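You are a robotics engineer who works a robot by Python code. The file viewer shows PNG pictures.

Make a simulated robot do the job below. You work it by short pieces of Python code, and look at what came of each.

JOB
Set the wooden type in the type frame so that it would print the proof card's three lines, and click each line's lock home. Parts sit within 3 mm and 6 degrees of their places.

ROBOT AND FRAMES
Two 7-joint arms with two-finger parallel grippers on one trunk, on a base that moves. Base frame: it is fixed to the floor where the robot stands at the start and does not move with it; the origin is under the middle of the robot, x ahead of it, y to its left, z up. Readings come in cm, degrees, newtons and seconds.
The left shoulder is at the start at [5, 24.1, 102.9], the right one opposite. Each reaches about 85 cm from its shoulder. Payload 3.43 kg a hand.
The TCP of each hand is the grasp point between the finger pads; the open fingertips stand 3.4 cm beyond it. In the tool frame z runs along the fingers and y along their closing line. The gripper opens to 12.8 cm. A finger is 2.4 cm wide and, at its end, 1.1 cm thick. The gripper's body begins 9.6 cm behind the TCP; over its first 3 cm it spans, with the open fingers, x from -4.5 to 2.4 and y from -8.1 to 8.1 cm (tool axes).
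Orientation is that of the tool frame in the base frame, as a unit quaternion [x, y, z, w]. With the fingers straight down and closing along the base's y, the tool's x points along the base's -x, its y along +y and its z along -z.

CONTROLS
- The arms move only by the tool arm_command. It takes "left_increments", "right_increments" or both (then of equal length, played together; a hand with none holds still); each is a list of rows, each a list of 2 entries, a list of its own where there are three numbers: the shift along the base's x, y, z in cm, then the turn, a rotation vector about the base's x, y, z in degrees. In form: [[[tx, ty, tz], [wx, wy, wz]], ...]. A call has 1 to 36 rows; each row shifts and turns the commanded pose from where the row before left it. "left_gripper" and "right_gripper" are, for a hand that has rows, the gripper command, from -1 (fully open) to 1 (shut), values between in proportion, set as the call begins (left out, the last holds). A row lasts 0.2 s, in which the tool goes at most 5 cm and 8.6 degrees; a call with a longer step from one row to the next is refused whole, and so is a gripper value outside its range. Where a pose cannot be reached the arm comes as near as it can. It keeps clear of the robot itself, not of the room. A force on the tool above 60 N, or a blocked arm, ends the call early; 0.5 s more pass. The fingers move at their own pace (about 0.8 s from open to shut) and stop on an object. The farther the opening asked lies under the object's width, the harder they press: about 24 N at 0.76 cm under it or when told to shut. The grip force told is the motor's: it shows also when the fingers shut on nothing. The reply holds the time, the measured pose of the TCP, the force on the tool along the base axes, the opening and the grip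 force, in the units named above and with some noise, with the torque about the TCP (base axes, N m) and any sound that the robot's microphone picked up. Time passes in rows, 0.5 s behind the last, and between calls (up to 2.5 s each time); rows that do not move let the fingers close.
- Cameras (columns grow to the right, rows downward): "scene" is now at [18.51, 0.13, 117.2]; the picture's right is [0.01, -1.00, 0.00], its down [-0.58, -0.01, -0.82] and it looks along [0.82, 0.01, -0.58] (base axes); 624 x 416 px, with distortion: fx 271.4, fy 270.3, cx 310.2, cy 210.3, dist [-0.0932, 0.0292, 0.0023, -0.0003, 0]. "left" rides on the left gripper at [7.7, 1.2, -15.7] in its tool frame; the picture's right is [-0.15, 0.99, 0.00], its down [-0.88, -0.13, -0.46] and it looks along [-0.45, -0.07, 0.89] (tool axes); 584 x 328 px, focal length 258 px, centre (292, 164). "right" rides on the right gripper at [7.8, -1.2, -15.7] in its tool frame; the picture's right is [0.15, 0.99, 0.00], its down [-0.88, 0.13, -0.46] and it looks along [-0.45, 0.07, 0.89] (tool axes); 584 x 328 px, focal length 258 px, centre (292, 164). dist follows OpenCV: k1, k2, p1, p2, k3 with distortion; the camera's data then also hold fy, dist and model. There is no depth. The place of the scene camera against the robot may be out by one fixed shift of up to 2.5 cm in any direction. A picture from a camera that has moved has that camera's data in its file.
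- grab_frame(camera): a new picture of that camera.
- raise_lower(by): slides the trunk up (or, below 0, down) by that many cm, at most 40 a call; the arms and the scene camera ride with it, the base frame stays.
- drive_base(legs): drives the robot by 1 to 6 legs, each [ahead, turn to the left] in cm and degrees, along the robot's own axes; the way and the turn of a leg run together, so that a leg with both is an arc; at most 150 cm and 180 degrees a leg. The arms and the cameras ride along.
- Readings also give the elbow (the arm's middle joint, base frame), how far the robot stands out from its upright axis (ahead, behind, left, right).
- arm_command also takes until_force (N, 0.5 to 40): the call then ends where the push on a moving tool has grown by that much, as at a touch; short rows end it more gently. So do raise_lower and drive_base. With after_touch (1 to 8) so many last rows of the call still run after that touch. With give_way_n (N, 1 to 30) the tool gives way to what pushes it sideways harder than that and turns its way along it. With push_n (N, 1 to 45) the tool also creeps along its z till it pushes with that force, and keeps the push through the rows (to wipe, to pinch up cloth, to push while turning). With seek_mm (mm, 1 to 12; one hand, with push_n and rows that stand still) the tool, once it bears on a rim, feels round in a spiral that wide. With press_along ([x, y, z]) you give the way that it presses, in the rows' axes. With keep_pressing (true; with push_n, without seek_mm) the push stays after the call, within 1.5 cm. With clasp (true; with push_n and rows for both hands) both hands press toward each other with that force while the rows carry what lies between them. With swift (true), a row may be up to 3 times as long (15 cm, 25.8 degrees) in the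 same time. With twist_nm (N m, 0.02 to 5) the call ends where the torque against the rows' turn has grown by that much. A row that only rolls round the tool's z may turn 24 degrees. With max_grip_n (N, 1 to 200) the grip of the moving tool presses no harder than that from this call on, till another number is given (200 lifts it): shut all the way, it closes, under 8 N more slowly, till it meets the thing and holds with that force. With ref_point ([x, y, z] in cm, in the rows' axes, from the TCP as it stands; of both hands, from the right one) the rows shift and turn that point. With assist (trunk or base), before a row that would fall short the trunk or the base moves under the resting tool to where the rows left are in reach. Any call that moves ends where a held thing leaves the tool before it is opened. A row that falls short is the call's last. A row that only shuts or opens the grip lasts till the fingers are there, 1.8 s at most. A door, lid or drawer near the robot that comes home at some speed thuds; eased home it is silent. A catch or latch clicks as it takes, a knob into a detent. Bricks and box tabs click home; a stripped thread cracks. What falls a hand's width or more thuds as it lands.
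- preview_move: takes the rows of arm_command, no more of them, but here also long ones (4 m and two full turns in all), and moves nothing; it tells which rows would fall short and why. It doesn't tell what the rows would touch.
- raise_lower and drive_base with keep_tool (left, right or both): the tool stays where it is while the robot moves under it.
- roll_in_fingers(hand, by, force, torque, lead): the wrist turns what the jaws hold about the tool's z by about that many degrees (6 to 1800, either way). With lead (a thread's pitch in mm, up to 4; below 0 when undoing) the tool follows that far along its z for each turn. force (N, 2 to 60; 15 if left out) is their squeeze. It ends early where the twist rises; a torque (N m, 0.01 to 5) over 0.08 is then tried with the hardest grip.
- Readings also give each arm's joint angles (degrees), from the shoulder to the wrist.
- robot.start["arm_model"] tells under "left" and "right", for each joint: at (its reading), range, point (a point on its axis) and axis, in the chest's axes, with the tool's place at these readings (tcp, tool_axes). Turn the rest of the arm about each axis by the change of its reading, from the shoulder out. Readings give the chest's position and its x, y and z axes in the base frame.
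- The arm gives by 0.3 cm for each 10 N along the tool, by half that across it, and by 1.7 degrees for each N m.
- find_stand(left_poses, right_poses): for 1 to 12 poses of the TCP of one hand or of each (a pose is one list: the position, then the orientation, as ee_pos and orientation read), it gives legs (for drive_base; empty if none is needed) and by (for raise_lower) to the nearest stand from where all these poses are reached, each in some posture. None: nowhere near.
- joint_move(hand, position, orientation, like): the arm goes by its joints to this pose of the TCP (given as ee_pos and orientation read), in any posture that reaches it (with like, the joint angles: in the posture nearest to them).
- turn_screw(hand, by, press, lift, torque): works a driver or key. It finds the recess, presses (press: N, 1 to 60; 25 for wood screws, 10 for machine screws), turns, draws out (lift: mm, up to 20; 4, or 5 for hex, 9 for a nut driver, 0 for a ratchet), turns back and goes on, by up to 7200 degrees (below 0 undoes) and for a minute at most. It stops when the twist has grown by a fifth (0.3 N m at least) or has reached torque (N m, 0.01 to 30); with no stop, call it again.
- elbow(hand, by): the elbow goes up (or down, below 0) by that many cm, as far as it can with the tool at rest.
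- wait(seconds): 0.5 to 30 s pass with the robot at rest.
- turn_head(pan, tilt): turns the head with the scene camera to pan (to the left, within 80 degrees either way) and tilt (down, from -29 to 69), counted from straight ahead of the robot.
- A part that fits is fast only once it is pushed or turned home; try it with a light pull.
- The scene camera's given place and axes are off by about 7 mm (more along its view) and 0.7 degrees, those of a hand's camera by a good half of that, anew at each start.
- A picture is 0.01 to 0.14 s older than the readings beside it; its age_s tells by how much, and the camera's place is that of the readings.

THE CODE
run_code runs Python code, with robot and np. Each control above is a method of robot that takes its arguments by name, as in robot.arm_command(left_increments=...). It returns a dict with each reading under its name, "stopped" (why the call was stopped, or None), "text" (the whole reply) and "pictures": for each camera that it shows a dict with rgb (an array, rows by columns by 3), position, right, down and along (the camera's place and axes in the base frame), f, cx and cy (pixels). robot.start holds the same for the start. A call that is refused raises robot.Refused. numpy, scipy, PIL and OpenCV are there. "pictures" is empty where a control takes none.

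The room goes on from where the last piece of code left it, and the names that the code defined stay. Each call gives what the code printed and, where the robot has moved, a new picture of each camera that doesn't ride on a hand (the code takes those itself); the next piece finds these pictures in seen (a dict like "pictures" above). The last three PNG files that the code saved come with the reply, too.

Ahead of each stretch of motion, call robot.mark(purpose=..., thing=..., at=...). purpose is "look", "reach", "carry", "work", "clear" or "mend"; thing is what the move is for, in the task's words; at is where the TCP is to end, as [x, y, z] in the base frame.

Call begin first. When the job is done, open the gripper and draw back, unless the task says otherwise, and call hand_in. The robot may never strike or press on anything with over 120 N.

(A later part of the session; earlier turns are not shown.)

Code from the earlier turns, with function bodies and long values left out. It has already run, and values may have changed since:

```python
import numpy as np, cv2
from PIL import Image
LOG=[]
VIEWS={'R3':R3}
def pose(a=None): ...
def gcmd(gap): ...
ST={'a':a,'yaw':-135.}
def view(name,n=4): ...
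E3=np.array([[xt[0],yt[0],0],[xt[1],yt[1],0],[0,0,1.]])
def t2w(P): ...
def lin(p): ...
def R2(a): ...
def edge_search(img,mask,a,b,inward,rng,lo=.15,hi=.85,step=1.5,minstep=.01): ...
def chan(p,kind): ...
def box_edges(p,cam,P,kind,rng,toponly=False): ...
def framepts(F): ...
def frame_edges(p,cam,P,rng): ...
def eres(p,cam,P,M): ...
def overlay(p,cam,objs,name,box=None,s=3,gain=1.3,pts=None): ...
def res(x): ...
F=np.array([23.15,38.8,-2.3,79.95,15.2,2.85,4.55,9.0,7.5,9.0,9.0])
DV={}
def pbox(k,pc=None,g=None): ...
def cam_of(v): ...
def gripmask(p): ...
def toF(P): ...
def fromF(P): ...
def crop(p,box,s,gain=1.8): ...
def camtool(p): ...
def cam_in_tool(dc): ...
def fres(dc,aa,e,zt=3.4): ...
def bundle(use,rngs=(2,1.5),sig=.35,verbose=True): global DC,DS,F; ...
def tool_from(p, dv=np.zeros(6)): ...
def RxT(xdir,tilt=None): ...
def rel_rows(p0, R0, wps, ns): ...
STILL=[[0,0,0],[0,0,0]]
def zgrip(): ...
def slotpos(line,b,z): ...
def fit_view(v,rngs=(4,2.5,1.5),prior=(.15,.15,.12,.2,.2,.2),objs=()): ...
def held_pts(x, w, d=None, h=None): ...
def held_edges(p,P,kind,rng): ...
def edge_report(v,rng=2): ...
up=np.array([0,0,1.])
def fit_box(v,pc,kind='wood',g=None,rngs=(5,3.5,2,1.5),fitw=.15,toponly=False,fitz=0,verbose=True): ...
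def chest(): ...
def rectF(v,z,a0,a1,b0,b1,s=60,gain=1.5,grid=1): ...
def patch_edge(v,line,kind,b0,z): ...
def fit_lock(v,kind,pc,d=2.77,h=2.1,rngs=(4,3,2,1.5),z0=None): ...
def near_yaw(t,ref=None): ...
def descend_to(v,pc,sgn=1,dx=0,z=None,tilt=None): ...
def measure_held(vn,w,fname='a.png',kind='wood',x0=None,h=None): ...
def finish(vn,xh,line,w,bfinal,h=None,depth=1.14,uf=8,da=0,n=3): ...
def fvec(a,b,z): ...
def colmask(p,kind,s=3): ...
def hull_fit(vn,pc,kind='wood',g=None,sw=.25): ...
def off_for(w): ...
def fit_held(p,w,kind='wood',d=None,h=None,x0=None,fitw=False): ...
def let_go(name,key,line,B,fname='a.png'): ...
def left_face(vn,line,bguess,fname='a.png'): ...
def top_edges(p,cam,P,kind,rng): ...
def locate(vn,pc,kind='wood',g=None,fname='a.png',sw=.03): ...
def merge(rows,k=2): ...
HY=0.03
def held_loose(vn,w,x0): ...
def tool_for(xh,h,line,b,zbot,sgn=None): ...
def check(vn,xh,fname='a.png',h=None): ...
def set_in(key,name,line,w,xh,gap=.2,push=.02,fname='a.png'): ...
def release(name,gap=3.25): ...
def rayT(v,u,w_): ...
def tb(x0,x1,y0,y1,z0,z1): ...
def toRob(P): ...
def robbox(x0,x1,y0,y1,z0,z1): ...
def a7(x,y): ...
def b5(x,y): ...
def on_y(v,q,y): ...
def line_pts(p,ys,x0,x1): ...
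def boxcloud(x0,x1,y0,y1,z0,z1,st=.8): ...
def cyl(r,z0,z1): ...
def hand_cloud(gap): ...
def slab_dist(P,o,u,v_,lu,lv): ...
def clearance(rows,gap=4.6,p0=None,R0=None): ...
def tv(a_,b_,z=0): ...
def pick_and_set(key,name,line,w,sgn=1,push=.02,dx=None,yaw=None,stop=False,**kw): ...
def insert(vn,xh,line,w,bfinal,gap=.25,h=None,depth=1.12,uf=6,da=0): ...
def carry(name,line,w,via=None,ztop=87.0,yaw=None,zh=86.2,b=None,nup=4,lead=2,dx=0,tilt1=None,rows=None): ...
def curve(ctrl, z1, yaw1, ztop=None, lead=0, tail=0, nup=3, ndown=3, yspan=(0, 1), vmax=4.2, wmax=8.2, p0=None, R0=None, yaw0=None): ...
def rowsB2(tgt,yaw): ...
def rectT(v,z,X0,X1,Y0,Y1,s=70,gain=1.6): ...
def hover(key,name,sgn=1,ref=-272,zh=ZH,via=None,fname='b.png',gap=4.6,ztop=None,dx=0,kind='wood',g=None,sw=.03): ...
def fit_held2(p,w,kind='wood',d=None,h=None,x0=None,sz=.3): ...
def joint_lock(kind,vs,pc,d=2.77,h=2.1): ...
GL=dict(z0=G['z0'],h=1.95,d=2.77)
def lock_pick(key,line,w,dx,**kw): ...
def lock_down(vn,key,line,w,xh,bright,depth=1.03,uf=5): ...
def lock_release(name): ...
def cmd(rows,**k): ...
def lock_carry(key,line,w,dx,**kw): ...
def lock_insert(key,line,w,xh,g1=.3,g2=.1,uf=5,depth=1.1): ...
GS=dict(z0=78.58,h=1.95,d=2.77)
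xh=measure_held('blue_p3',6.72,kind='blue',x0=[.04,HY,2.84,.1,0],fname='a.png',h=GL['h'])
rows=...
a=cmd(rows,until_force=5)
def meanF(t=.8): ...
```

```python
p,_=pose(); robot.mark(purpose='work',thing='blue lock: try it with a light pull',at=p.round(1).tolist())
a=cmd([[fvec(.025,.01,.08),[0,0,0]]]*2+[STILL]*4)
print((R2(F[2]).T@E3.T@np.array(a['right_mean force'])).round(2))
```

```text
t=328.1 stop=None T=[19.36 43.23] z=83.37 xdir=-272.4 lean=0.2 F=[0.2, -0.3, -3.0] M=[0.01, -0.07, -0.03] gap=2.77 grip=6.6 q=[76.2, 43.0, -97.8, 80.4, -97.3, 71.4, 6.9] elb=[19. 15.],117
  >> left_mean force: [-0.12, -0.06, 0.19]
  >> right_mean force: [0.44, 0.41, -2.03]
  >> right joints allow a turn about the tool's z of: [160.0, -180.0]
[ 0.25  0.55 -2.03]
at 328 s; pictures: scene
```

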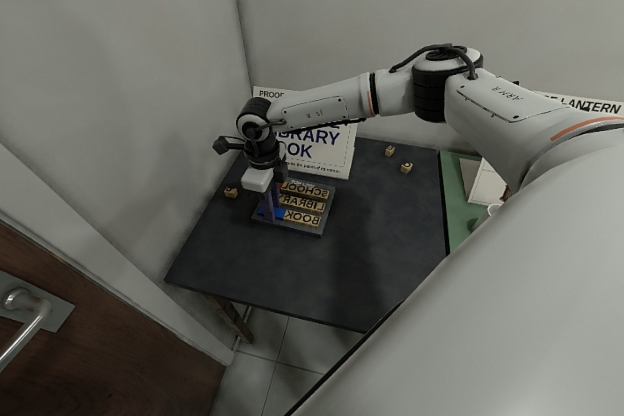

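```python
def soft_open(name,dz=-.08):
    p,_=pose(); robot.mark(purpose='clear',thing=name,at=(p+[0,0,2]).round(1).tolist())
    a=cmd([[[0,0,dz],[0,0,0]],STILL,STILL],right_gripper=gcmd(3.25)); return a
a=soft_open('blue lock')
```

```text
t=329.3 stop=None T=[19.36 43.24] z=83.37 xdir=-272.4 lean=0.2 F=[1.1, 0.2, 0.0] M=[-0.03, -0.01, -0.01] gap=3.24 grip=0.1 q=[76.2, 43.0, -97.8, 80.3, -97.3, 71.4, 6.8] elb=[19. 15.],117
  >> left_mean force: [-0.36, -0.09, 0.08]
  >> right_mean force: [-0.07, -0.22, -0.41]
  >> right joints allow a turn about the tool's z of: [160.0, -170.0]
at 329 s; pictures: scene
```

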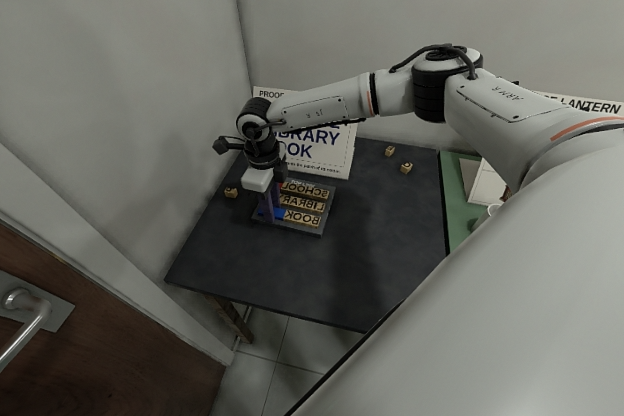

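```python
Rg=RxT(F[2]+90); pg=slotpos(2,6.55,83.35)+Rg[:,1]*(-HY)
view('blue_o',4); fit_view('blue_o'); pt,Rt=tool_from(VIEWS['blue_o'],DV['blue_o'])
robot.mark(purpose='mend',thing='yellow lock: try whether it is still fast',at=t2w(pg).round(1).tolist())
wp=[(pt+up*.7,Rt),(pt+up*1.6,Rt),(pt*.8+pg*.2+up*2.2,Rg),(pt*.45+pg*.55+up*2.3,Rg),(pt*.12+pg*.88+up*2.1,Rg),(pg+up*1.7,Rg)]
a=cmd(rel_rows(pt,Rt,wp,[1]*6))
view('yellow_h2',6); fit_view('yellow_h2'); pt,Rt=tool_from(VIEWS['yellow_h2'],DV['yellow_h2']); print(toF(pt).round(2))
c=slotpos(2,6.5,0); xy=locate('yellow_h2',np.array([c[0],c[1],F[2],2.6]),'yellow',GS,'b.png'); print(toF(np.r_[xy[:2],0]))
```

```text
view blue_o [ 0.03 -0.   -0.06 -0.02  0.08 -0.08] 60 med 0.12
t=331.0 stop=None T=[23.74 45.29] z=85.09 xdir=-272.4 lean=0.1 F=[0.1, 0.3, -0.2] M=[0.0, 0.02, 0.02] gap=3.24 grip=0.1 q=[77.5, 39.5, -95.6, 67.5, -93.7, 73.9, -3.3] elb=[19. 17.],117
  >> right joints allow a turn about the tool's z of: [170.0, -160.0]
view yellow_h2 [-0.08 -0.1  -0.03  0.04 -0.05  0.07] 87 med 0.08
[-0.12  6.57 85.05]
hull [23.95 45.19 -3.07  2.56  0.35] rms 0.46
fit [23.94 45.38 -1.84  2.59] 88 edges 5 med 0.08 moved [-0.01 -0.03  0.52]
[-0.01305489  6.46626737  0.        ]
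at 331 s; pictures: scene, b.png
```

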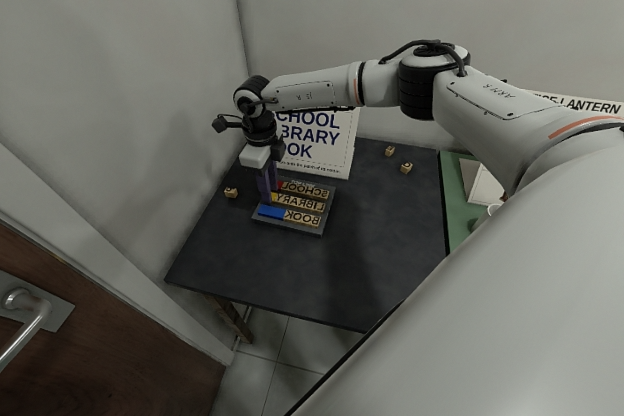

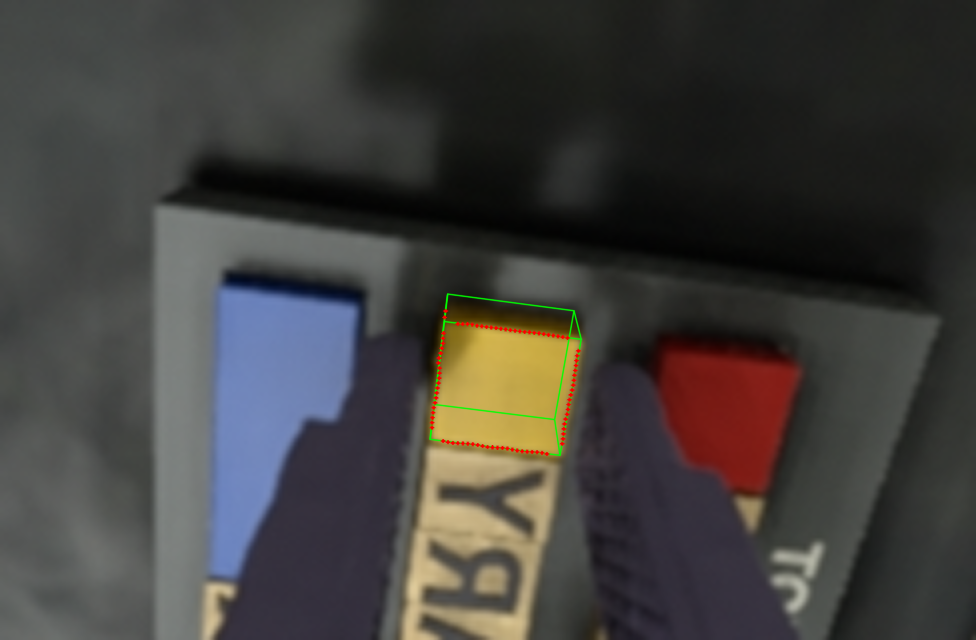

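```python
pg=slotpos(2,6.5,83.4)+Rg[:,1]*(-HY); print((pg-pt).round(2)); H=pt[2]-pg[2]
a=cmd(rel_rows(pt,Rt,[(pg+[0,0,H*.7],Rg),(pg+[0,0,H*.3],Rg),(pg,Rg)],[2,2,2]),until_force=3)
view('yellow_g2',6); fit_view('yellow_g2'); pt,Rt=tool_from(VIEWS['yellow_g2'],DV['yellow_g2']); print(toF(pt).round(2), toF(pg).round(2))
overlay(VIEWS['yellow_g2'],cam_of('yellow_g2'),[],'a.png',(230,90,380,200),7,1.5);
```

```text
[ 0.09 -0.07 -1.65]
t=332.7 stop=None T=[23.97 45.03] z=83.35 xdir=-271.9 lean=0.0 F=[-0.3, 0.3, -0.3] M=[0.04, -0.02, 0.0] gap=3.24 grip=0.1 q=[75.9, 38.6, -95.8, 65.5, -94.1, 72.2, -4.6] elb=[19. 17.],116
  >> right joints allow a turn about the tool's z of: [170.0, -160.0]
view yellow_g2 [ 0.03 -0.15 -0.03  0.09  0.04  0.07] 84 med 0.09
[3.000e-02 6.530e+00 8.339e+01] [-3.00e-02  6.50e+00  8.34e+01]
at 333 s; pictures: scene, a.png
```

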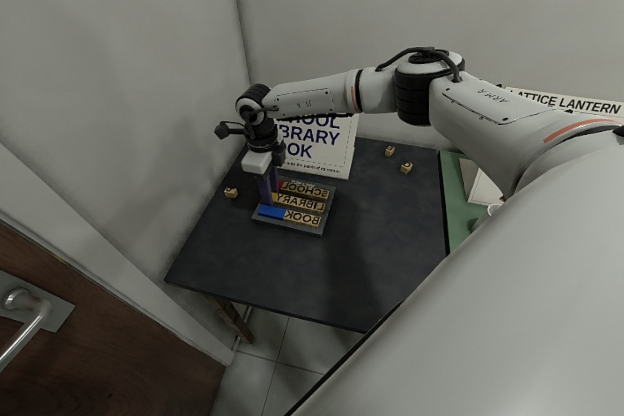

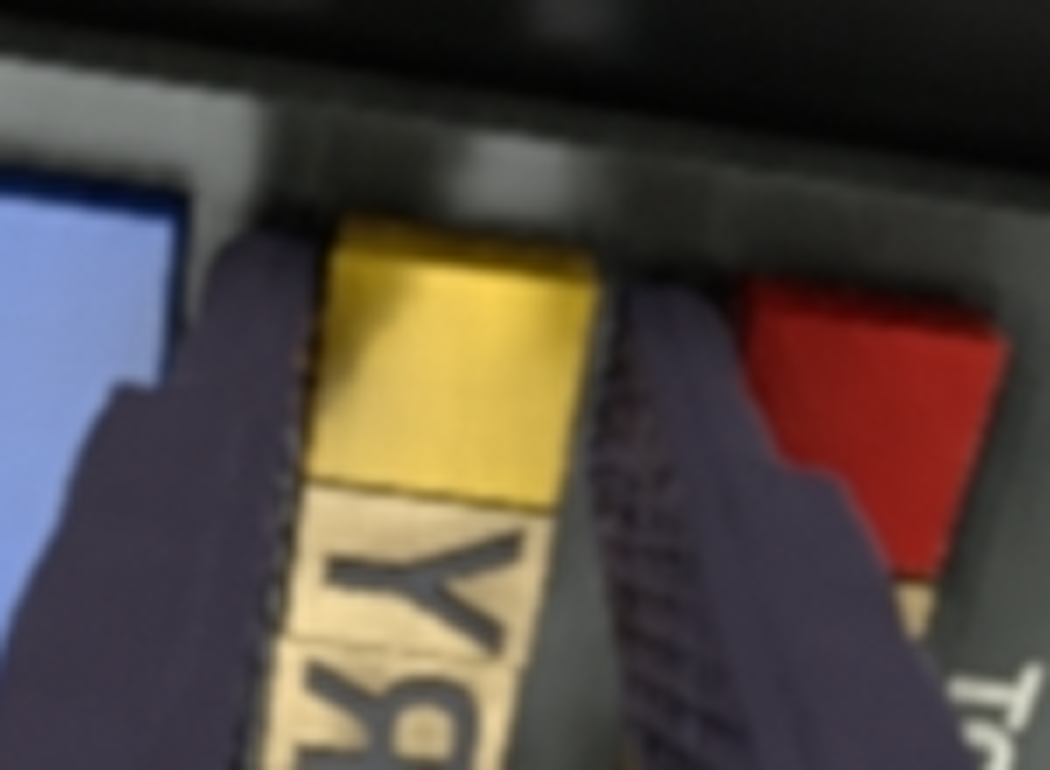

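```python
a=cmd([[fvec(-.05,0,0),[0,0,-.2]],STILL,STILL,STILL,STILL],right_gripper=gcmd(2.0),max_grip_n=3)
f0=meanF()
```

```text
t=334.3 stop=None T=[23.94 45.05] z=83.34 xdir=-272.3 lean=0.2 F=[-0.3, 0.1, -0.1] M=[0.02, 0.01, -0.01] gap=2.8 grip=1.7 q=[75.8, 38.6, -95.8, 65.5, -94.1, 72.2, -4.3] elb=[19. 17.],116
  >> left_mean force: [-0.14, -0.1, -0.15]
  >> right_mean force: [-0.08, 0.25, 0.08]
  >> right joints allow a turn about the tool's z of: [170.0, -160.0]
335.1 mean force a,b,z [-0.19  0.1   0.08] M [-0.04, 0.0, 0.01] heard None gap 2.8 1.8
at 335 s; pictures: scene
```

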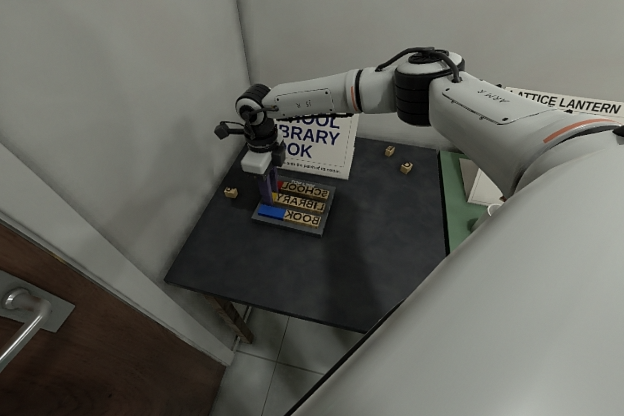

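```python
a=cmd([[[0,0,.07],[0,0,0]]]+[STILL]*5)
print((R2(F[2]).T@E3.T@np.array(a['right_mean force'])).round(2))
```

```text
t=336.4 stop=None T=[23.97 45.02] z=83.38 xdir=-272.3 lean=0.2 F=[-0.7, 0.2, -0.3] M=[0.04, -0.02, 0.01] gap=2.8 grip=1.9 q=[75.9, 38.6, -95.8, 65.7, -94.1, 72.3, -4.3] elb=[19. 17.],116
  >> left_mean force: [0.19, 0.14, 0.13]
  >> right_mean force: [-0.1, -0.09, -0.32]
  >> right joints allow a turn about the tool's z of: [170.0, -160.0]
[-0.06 -0.12 -0.32]
at 336 s; pictures: scene
```

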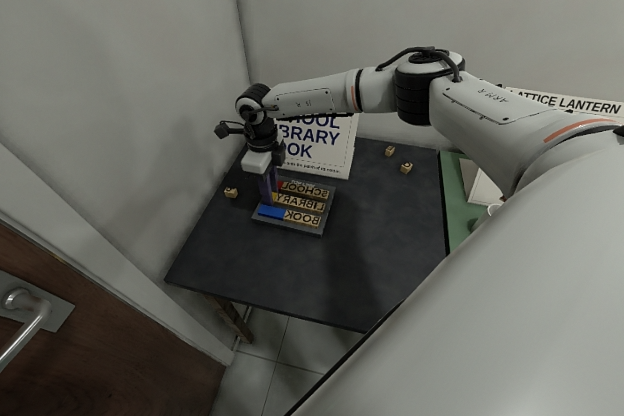

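```python
a=cmd([[[0,0,.07],[0,0,0]]]+[STILL]*5)
print((R2(F[2]).T@E3.T@np.array(a['right_mean force'])).round(2))
view('yellow_t2',6); fit_view('yellow_t2'); print(toF(tool_from(VIEWS['yellow_t2'],DV['yellow_t2'])[0]).round(2))
```

```text
t=337.7 stop=None T=[24.1  45.07] z=83.38 xdir=-272.3 lean=0.3 F=[0.1, 1.1, -1.0] M=[0.03, -0.02, 0.03] gap=2.8 grip=2.3 q=[75.9, 38.8, -95.7, 65.9, -94.1, 72.2, -4.3] elb=[19. 17.],116
  >> left_mean force: [-0.15, 0.0, -0.22]
  >> right_mean force: [-0.27, 0.99, 0.21]
  >> right joints allow a turn about the tool's z of: [170.0, -160.0]
[-0.62  0.82  0.21]
view yellow_t2 [-0.05  0.03 -0.11 -0.04  0.02  0.05] 88 med 0.08
[1.000e-02 6.470e+00 8.345e+01]
at 338 s; pictures: scene
```

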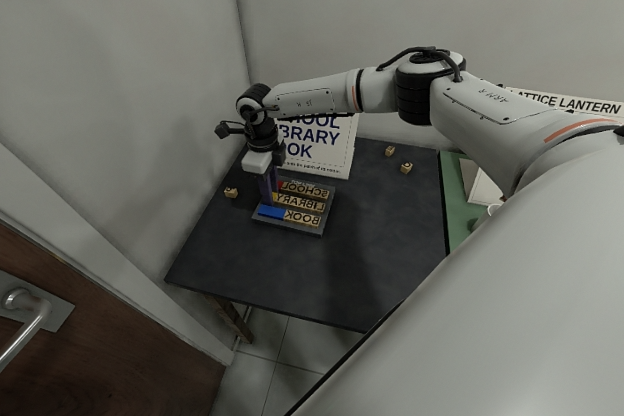

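```python
a=cmd([[[0,0,.09],[0,0,0]]]+[STILL]*5)
print((R2(F[2]).T@E3.T@np.array(a['right_mean force'])).round(2))
view('yellow_t3',6); fit_view('yellow_t3'); print(toF(tool_from(VIEWS['yellow_t3'],DV['yellow_t3'])[0]).round(2))
```

```text
t=339.0 stop=None T=[23.94 45.02] z=83.51 xdir=-272.3 lean=0.3 F=[-0.3, 1.8, -0.4] M=[0.06, 0.0, 0.06] gap=2.8 grip=2.1 q=[76.0, 39.0, -95.7, 66.2, -94.1, 72.3, -4.2] elb=[19. 17.],116
  >> left_mean force: [0.28, 0.11, -0.04]
  >> right_mean force: [-0.14, 1.96, -0.39]
  >> right joints allow a turn about the tool's z of: [170.0, -160.0]
[-0.87  1.76 -0.39]
view yellow_t3 [ 0.02 -0.15 -0.01  0.1   0.03  0.14] 87 med 0.09
[3.000e-02 6.430e+00 8.356e+01]
at 339 s; pictures: scene
```

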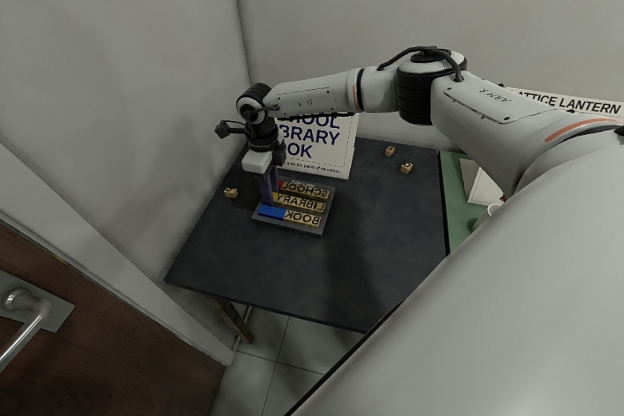

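```python
ks=('yellow_g2','yellow_t2','yellow_t3')
for k in ks:
    x_,m_=fit_held(VIEWS[k],2.6,'yellow',x0=[0,HY,2.9,0,0],h=GL['h'],fitw=True)
ims=[cv2.resize(np.asarray(VIEWS[k]['rgb'])[105:195,265:335],None,fx=6,fy=6,interpolation=cv2.INTER_CUBIC) for k in ks]
im=np.ascontiguousarray(np.clip(np.hstack(ims)*1.4,0,255).astype(np.uint8))
for y in range(0,540,60): cv2.line(im,(0,y),(im.shape[1],y),(0,255,0),1)
Image.fromarray(im).save('a.png')
Image.fromarray(np.vstack([rectF(k,80.48,-2,2,1,9.5,100,1.3) for k in ks])).save('b.png')
```

```text
held [-0.09  0.01  2.92 -0.04 -0.02  2.61] 96 0.54
held [-0.1   0.02  2.92 -0.04 -0.03  2.6 ] 94 0.1
held [-0.12  0.03  2.91 -0.04 -0.01  2.65] 97 0.12
at 339 s; pictures: a.png, b.png
```

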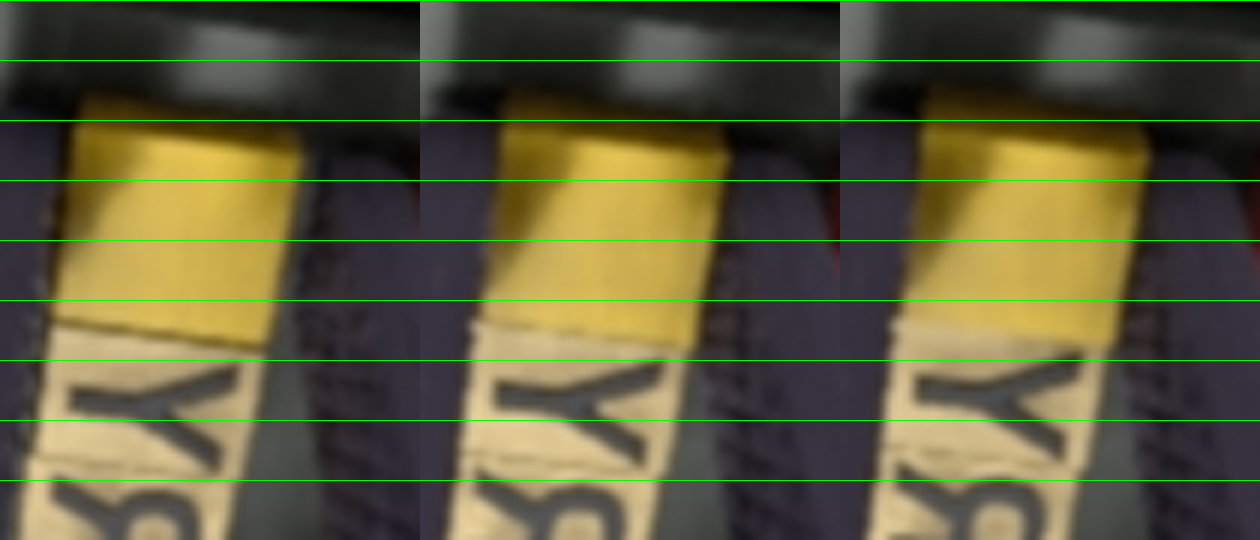

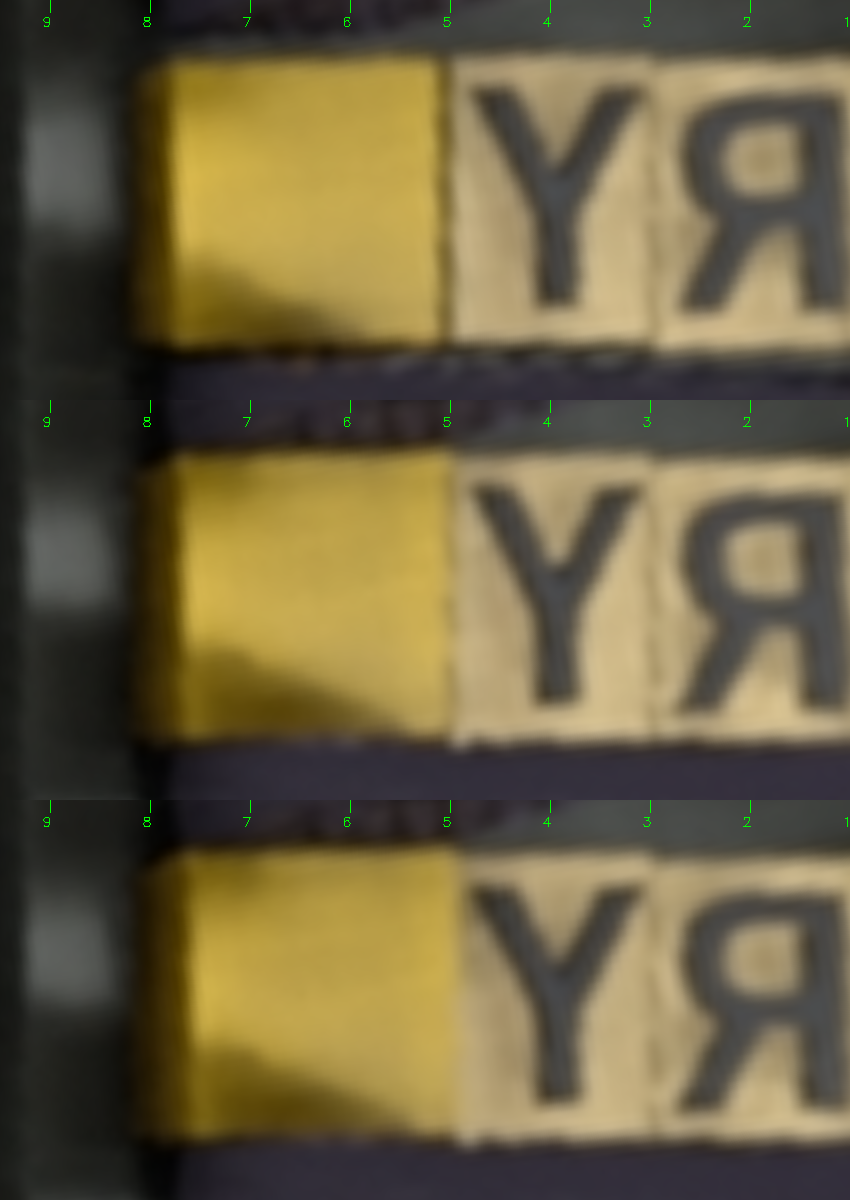

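```python
p,_=pose(); robot.mark(purpose='mend',thing='yellow lock: lift clear and press home again',at=(p+[0,0,-.15]).round(1).tolist())
a=cmd([[fvec(-.02,.08,.2),[0,0,0]],[fvec(0,.03,.35),[0,0,0]],[[0,0,.4],[0,0,0]],[[0,0,.25],[0,0,0]]],max_grip_n=8)
xh=measure_held('yellow_p3',2.6,kind='yellow',x0=[-.1,HY,2.88,0,0],fname='a.png',h=GL['h'])
```

```text
t=340.2 stop=None T=[23.99 45.1 ] z=84.80 xdir=-272.3 lean=0.4 F=[0.0, -0.8, 0.0] M=[-0.03, -0.04, 0.0] gap=2.77 grip=6.6 q=[77.3, 39.0, -95.5, 66.7, -93.9, 74.1, -3.8] elb=[19. 17.],117
  >> right joints allow a turn about the tool's z of: [170.0, -160.0]
view yellow_p3 [-0.04 -0.04  0.01  0.02 -0.04  0.12] 85 med 0.09
held [-0.09  0.03  2.89 -0.01  0.28  2.6 ] 96 0.18
bottom a 0.07 b 5.16 7.76 z-top 0.4 yaw -0.0
at 340 s; pictures: scene, a.png
```

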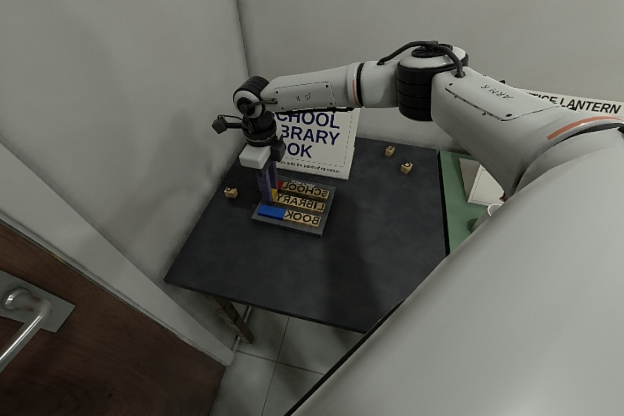

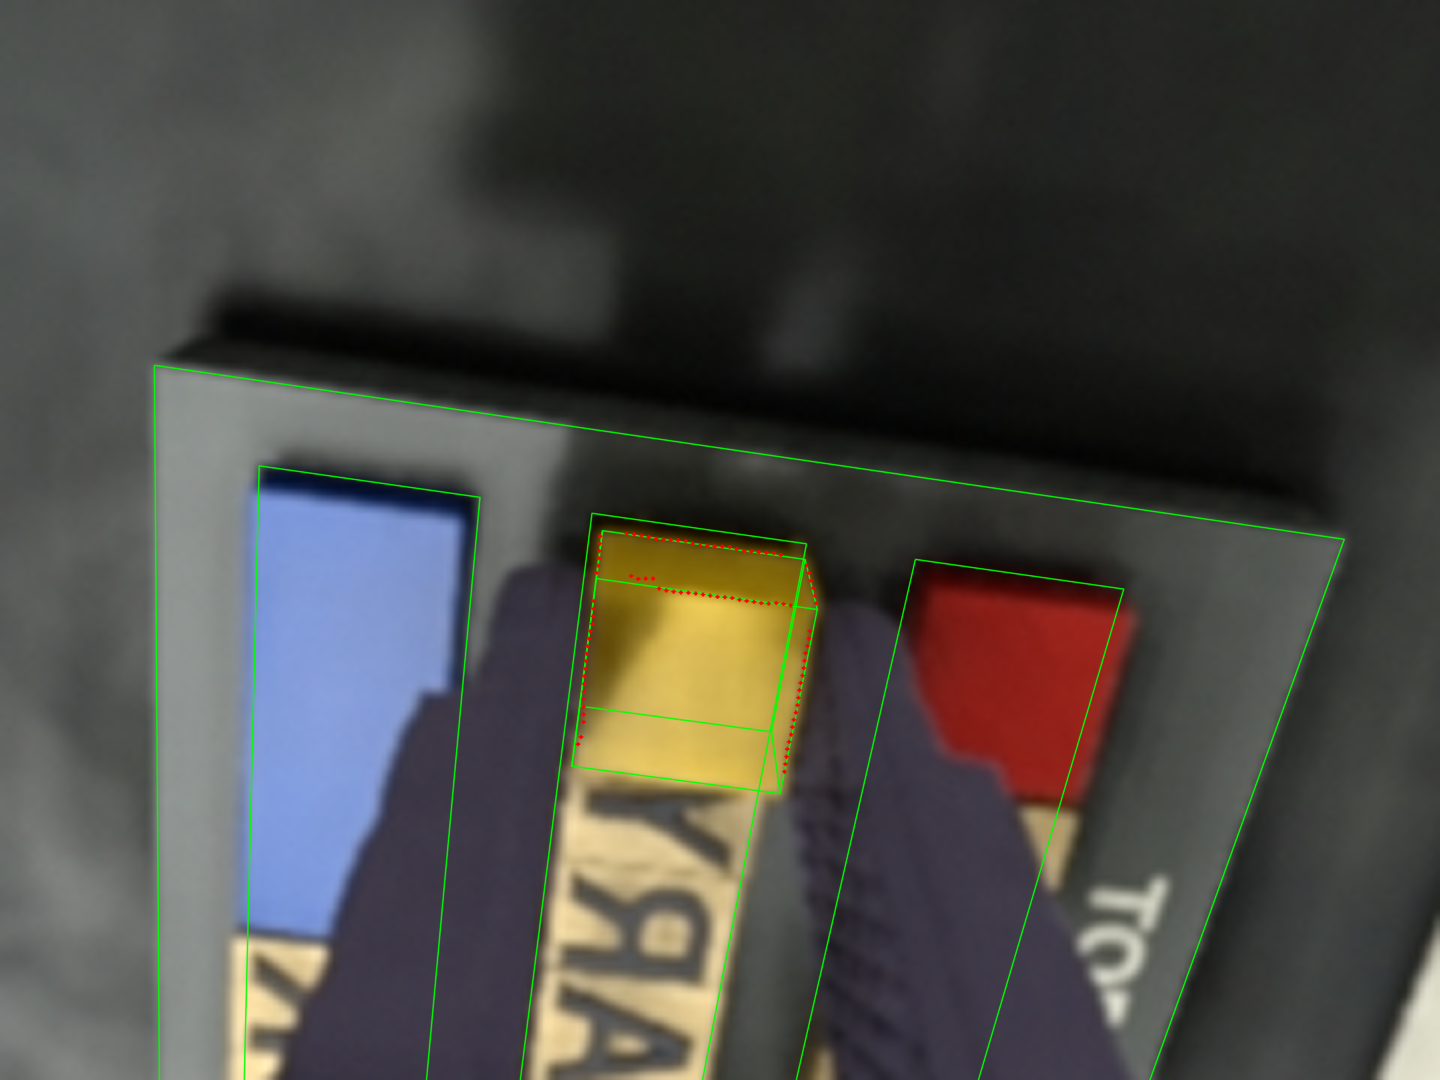

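```python
rows=[[fvec(-.01,-.02,-.2),[0,0,0]],[fvec(-.005,-.015,-.25),[0,0,0]]]+[[[0,0,-.255],[0,0,0]]]*3+[[[0,0,-.1],[0,0,0]]]*3+[STILL]*3
a=cmd(rows,until_force=5)
B=check('yellow_d',xh,None,h=GL['h']); print('force a,b,z',(R2(F[2]).T@E3.T@np.array(a.get('right_mean force',a['right_force']))).round(2))
```

```text
t=341.8 stop=stopped in row 5 (right hand): the force on the tool changed by as much as was asked; the commanded pose now lies on the row's line, as far along as the tool got T=[23.95 45.12] z=84.08 xdir=-272.3 lean=0.4 F=[-0.8, -0.8, -0.1] M=[0.01, 0.02, 0.02] gap=2.77 grip=6.5 q=[76.5, 38.6, -95.6, 66.0, -94.1, 73.4, -4.0] elb=[19. 17.],117
  >> right joints allow a turn about the tool's z of: [170.0, -160.0]
  >> stopped in row 5 (right hand): the force on the tool changed by as much as was asked; the commanded pose now lies on the row's line, as far along as the tool got
view yellow_d [-0.05 -0.04 -0.15 -0.02 -0.04  0.11] 85 med 0.07
bottom a -0.0 b 5.17 7.77 z-top -0.32 yaw 0.0
force a,b,z [-0.44 -1.04 -0.1 ]
at 342 s; pictures: scene
```

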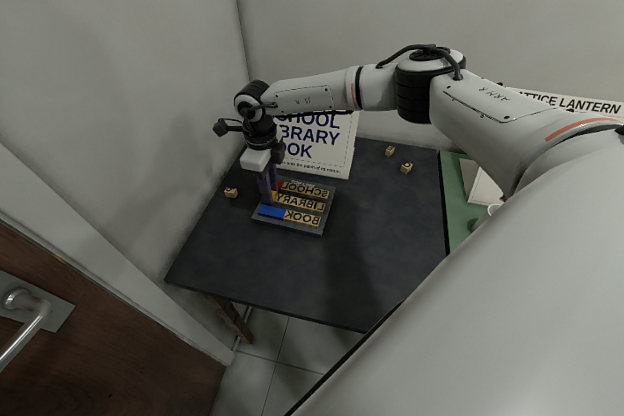

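```python
x_,_=fit_held(VIEWS['yellow_d'],2.6,'yellow',x0=xh[:5],h=GL['h'],fitw=True)
rows=[[fvec(0,-.06,0),[0,0,0]],[[0,0,-.17],[0,0,0]],[[0,0,-.2],[0,0,0]],[[0,0,-.15],[0,0,0]]]+[[[0,0,-.1],[0,0,0]]]*3+[STILL]*3
a=cmd(rows,until_force=5)
B=check('yellow_d',xh,'a.png',h=GL['h']); print('force a,b,z',(R2(F[2]).T@E3.T@np.array(a.get('right_mean force',a['right_force']))).round(2))
```

```text
held [-0.12  0.03  2.91 -0.02  0.12  2.64] 115 0.17
t=344.0 stop=None T=[23.88 45.13] z=83.36 xdir=-272.3 lean=0.3 F=[0.7, -0.6, 0.8] M=[0.02, -0.02, -0.01] gap=2.77 grip=5.9 q=[75.8, 38.3, -95.7, 65.4, -94.3, 72.6, -4.2] elb=[19. 17.],116
  >> left_mean force: [-0.13, -0.17, 0.1]
  >> right_mean force: [0.15, 0.02, 1.06]
  >> right joints allow a turn about the tool's z of: [170.0, -160.0]
view yellow_d [ 0.05 -0.06  0.01  0.03  0.03  0.17] 86 med 0.07
bottom a -0.01 b 5.11 7.71 z-top -1.09 yaw 0.1
force a,b,z [0.13 0.07 1.06]
at 344 s; pictures: scene, a.png
```

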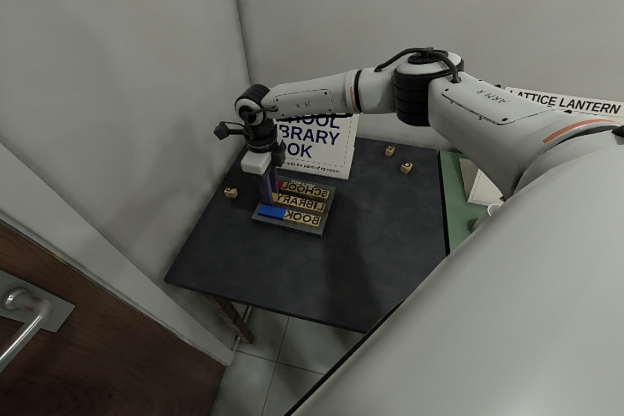

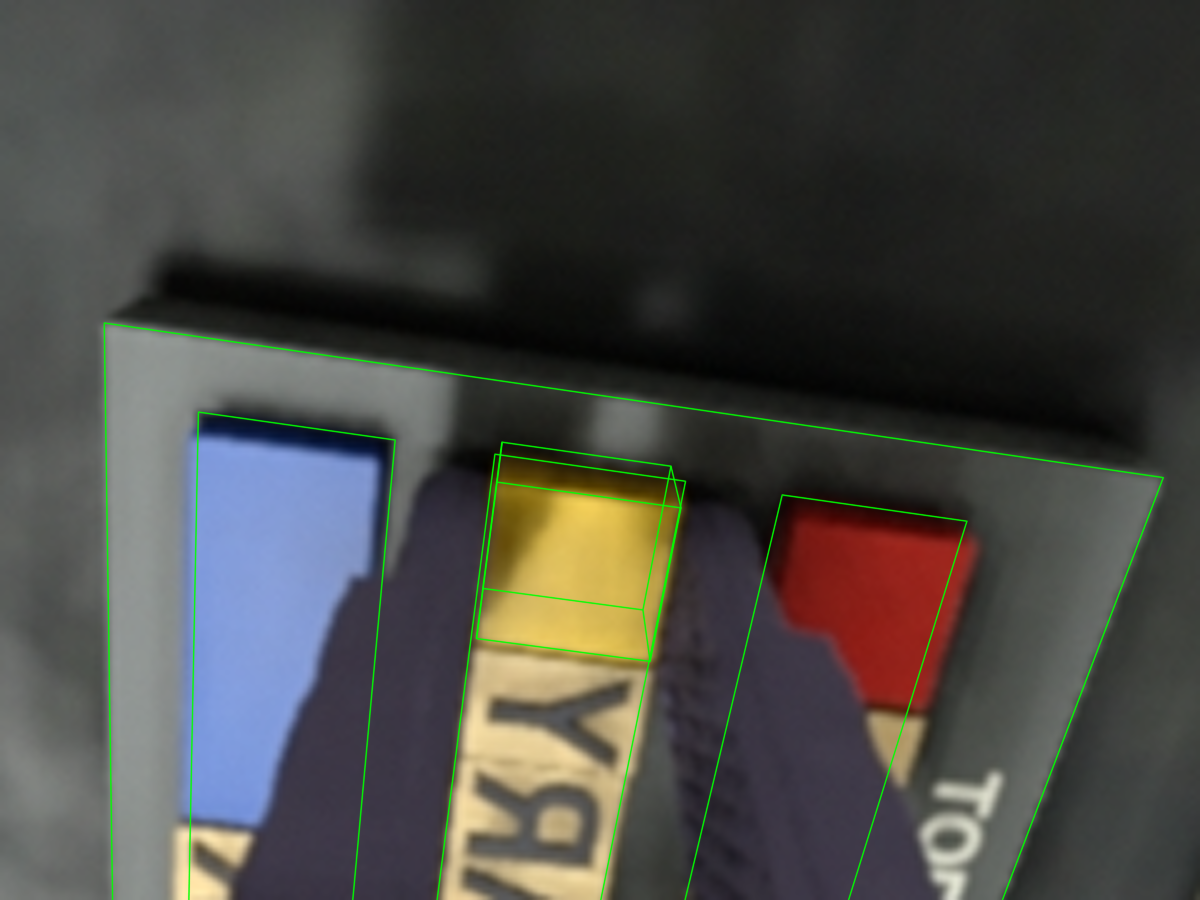

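```python
a=cmd([[[0,0,-.055],[0,0,0]]]*2+[STILL]*3,until_force=4)
print((R2(F[2]).T@E3.T@np.array(a.get('right_mean force',a['right_force']))).round(2))
```

```text
t=345.2 stop=None T=[23.87 45.13] z=83.35 xdir=-272.3 lean=0.3 F=[0.4, 0.1, 2.9] M=[0.0, -0.02, 0.0] gap=2.77 grip=6.9 q=[75.7, 38.3, -95.7, 65.4, -94.3, 72.6, -4.2] elb=[19. 17.],116
  >> left_mean force: [-0.11, 0.49, -0.32]
  >> right_mean force: [0.39, -0.03, 2.46]
  >> right joints allow a turn about the tool's z of: [170.0, -160.0]
[0.37 0.12 2.46]
at 345 s; pictures: scene
```

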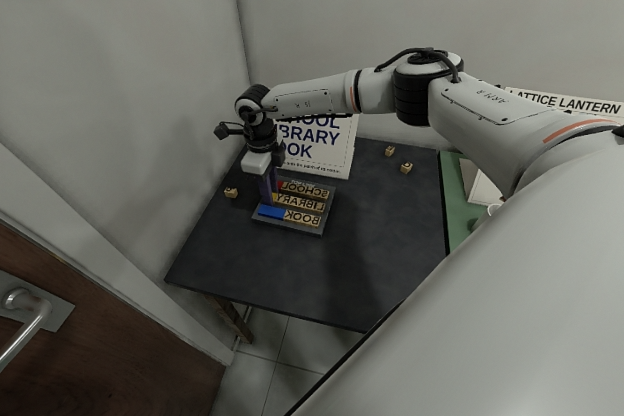

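```python
a=cmd([[[0,0,-.04],[0,0,0]]]*2+[STILL]*3,until_force=4)
print((R2(F[2]).T@E3.T@np.array(a.get('right_mean force',a['right_force']))).round(2))
```

```text
t=346.4 stop=None T=[23.87 45.11] z=83.34 xdir=-272.2 lean=0.1 F=[0.6, 1.0, 3.7] M=[0.01, -0.01, -0.01] gap=2.77 grip=6.1 q=[75.7, 38.6, -95.6, 65.8, -94.5, 72.2, -4.1] elb=[19. 17.],116
  >> left_mean force: [0.11, -0.03, -0.16]
  >> right_mean force: [0.44, 0.65, 3.93]
  >> right joints allow a turn about the tool's z of: [170.0, -160.0]
[0.16 0.77 3.93]
at 346 s; pictures: scene
```

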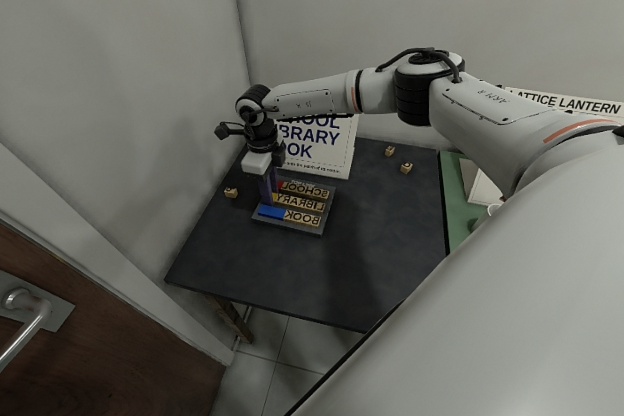

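```python
a=cmd([[fvec(0,.015,-.045),[0,0,0]]]*2+[STILL]*3,until_force=4)
print((R2(F[2]).T@E3.T@np.array(a.get('right_mean force',a['right_force']))).round(2))
```

```text
t=347.7 stop=stopped in row 4 (right hand): the force on the tool changed by as much as was asked; the commanded pose now lies on the row's line, as far along as the tool got T=[23.87 45.13] z=83.36 xdir=-272.3 lean=0.1 F=[0.0, 0.1, 0.8] M=[0.01, 0.03, 0.03] gap=2.77 grip=6.3 q=[75.7, 38.5, -95.6, 65.6, -94.4, 72.5, -4.1] elb=[19. 17.],116
  >> left_mean force: [-0.01, -0.32, -0.32]
  >> right_mean force: [-2.18, -0.74, 6.25]
  >> right joints allow a turn about the tool's z of: [170.0, -160.0]
  >> stopped in row 4 (right hand): the force on the tool changed by as much as was asked; the commanded pose now lies on the row's line, as far along as the tool got
[-1.74 -1.51  6.25]
at 348 s; pictures: scene
```

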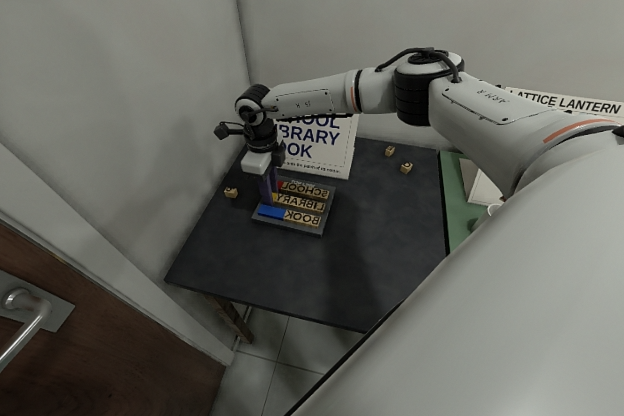

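```python
view('yellow_e',6); fit_view('yellow_e'); print(toF(tool_from(VIEWS['yellow_e'],DV['yellow_e'])[0]).round(2))
a=cmd([[[0,0,.06],[0,0,0]]]*2+[STILL]*4)
print((R2(F[2]).T@E3.T@np.array(a.get('right_mean force',a['right_force']))).round(2))
view('yellow_t4',6); fit_view('yellow_t4'); print(toF(tool_from(VIEWS['yellow_t4'],DV['yellow_t4'])[0]).round(2))
ks=('yellow_r','yellow_g2','yellow_e','yellow_t4')
Image.fromarray(np.vstack([rectF(k,80.48,-1.7,1.7,1,9.5,90,1.3) for k in ks])).save('b.png')
```

```text
view yellow_e [ 0.05 -0.07  0.01  0.02  0.04  0.18] 84 med 0.08
[-6.000e-02  6.520e+00  8.334e+01]
t=348.9 stop=None T=[23.91 45.17] z=83.37 xdir=-272.3 lean=0.1 F=[-0.3, 0.1, 0.8] M=[0.01, -0.03, 0.03] gap=2.77 grip=6.5 q=[75.8, 38.5, -95.6, 65.5, -94.4, 72.5, -4.2] elb=[19. 17.],116
  >> left_mean force: [0.12, -0.29, 0.12]
  >> right_mean force: [-0.31, 0.17, -0.25]
  >> right joints allow a turn about the tool's z of: [170.0, -160.0]
[-0.35  0.04 -0.25]
view yellow_t4 [ 0.01 -0.07 -0.03  0.09  0.07  0.01] 86 med 0.1
[-0.    6.55 83.42]
at 349 s; pictures: scene, b.png
```

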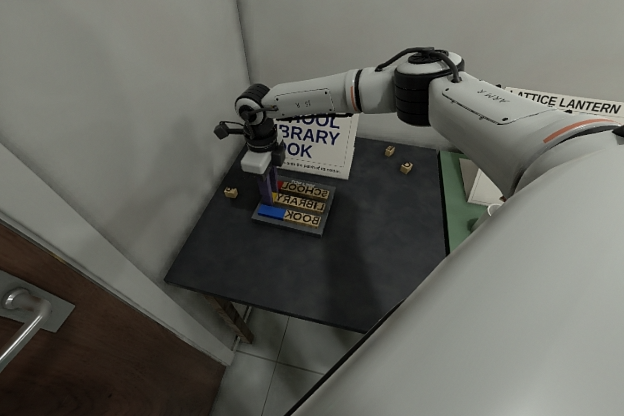

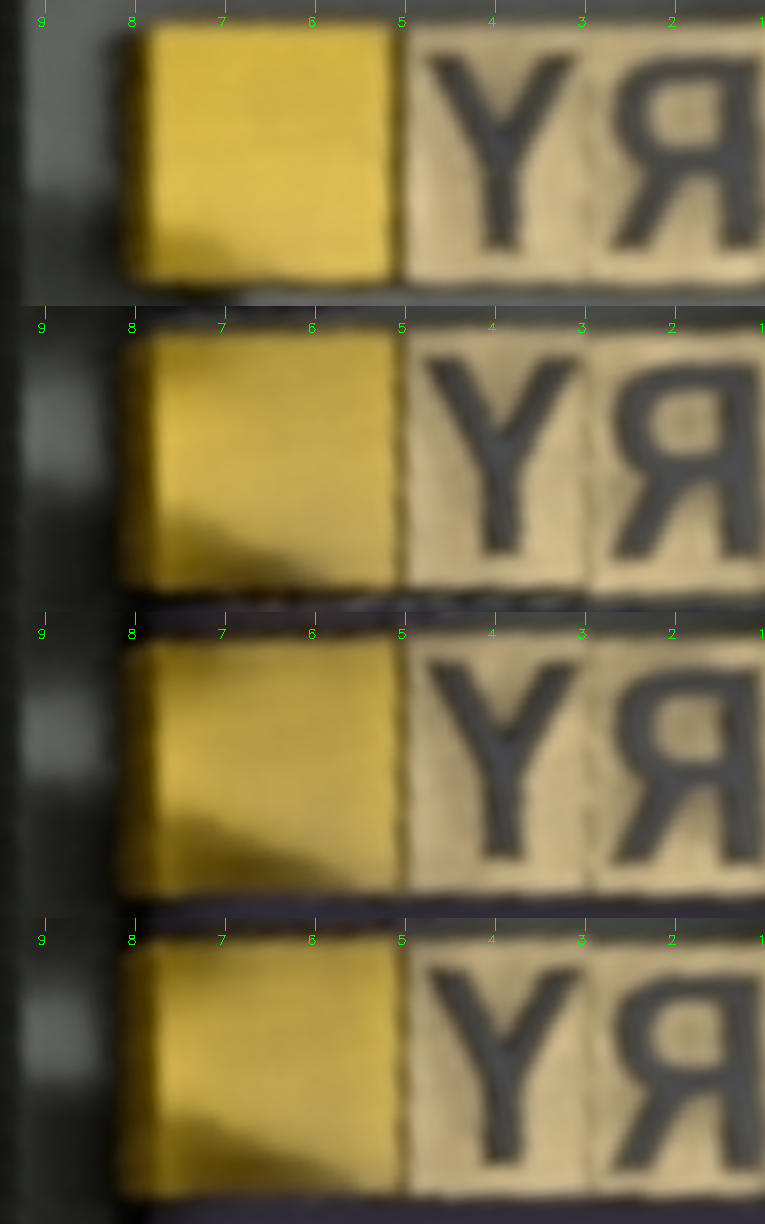

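```python
a=cmd([[fvec(0,.02,.35),[0,0,0]],[fvec(0,.02,.55),[0,0,0]],[[0,0,.55],[0,0,0]],[[0,0,.3],[0,0,0]]])
xh=measure_held('yellow_p4',2.6,kind='yellow',x0=[-.1,HY,2.88,0,0],fname='a.png',h=GL['h'])
x_,r_=fit_held2(VIEWS['yellow_p4'],2.6,'yellow',h=GL['h'],x0=xh[:5]); print(x_.round(2))
x_,r_=fit_held2(VIEWS['yellow_p3'],2.6,'yellow',h=GL['h'],x0=xh[:5]); print(x_.round(2))
```

```text
t=350.1 stop=None T=[23.88 45.25] z=85.33 xdir=-272.3 lean=0.1 F=[-0.6, -0.2, -0.3] M=[-0.01, -0.02, -0.01] gap=2.77 grip=6.9 q=[77.5, 39.3, -95.1, 67.2, -94.0, 74.5, -3.6] elb=[19. 17.],117
  >> right joints allow a turn about the tool's z of: [170.0, -160.0]
view yellow_p4 [-0.06  0.01 -0.02 -0.01 -0.02  0.15] 80 med 0.07
held [-0.09  0.03  2.89 -0.01  0.38  2.6 ] 93 0.18
bottom a 0.03 b 5.26 7.86 z-top 0.83 yaw 0.1
[-0.13  0.04  3.01 -0.04  0.69  2.6 ]
[-0.13  0.04  3.02 -0.05  0.58  2.6 ]
at 350 s; pictures: scene, a.png
```

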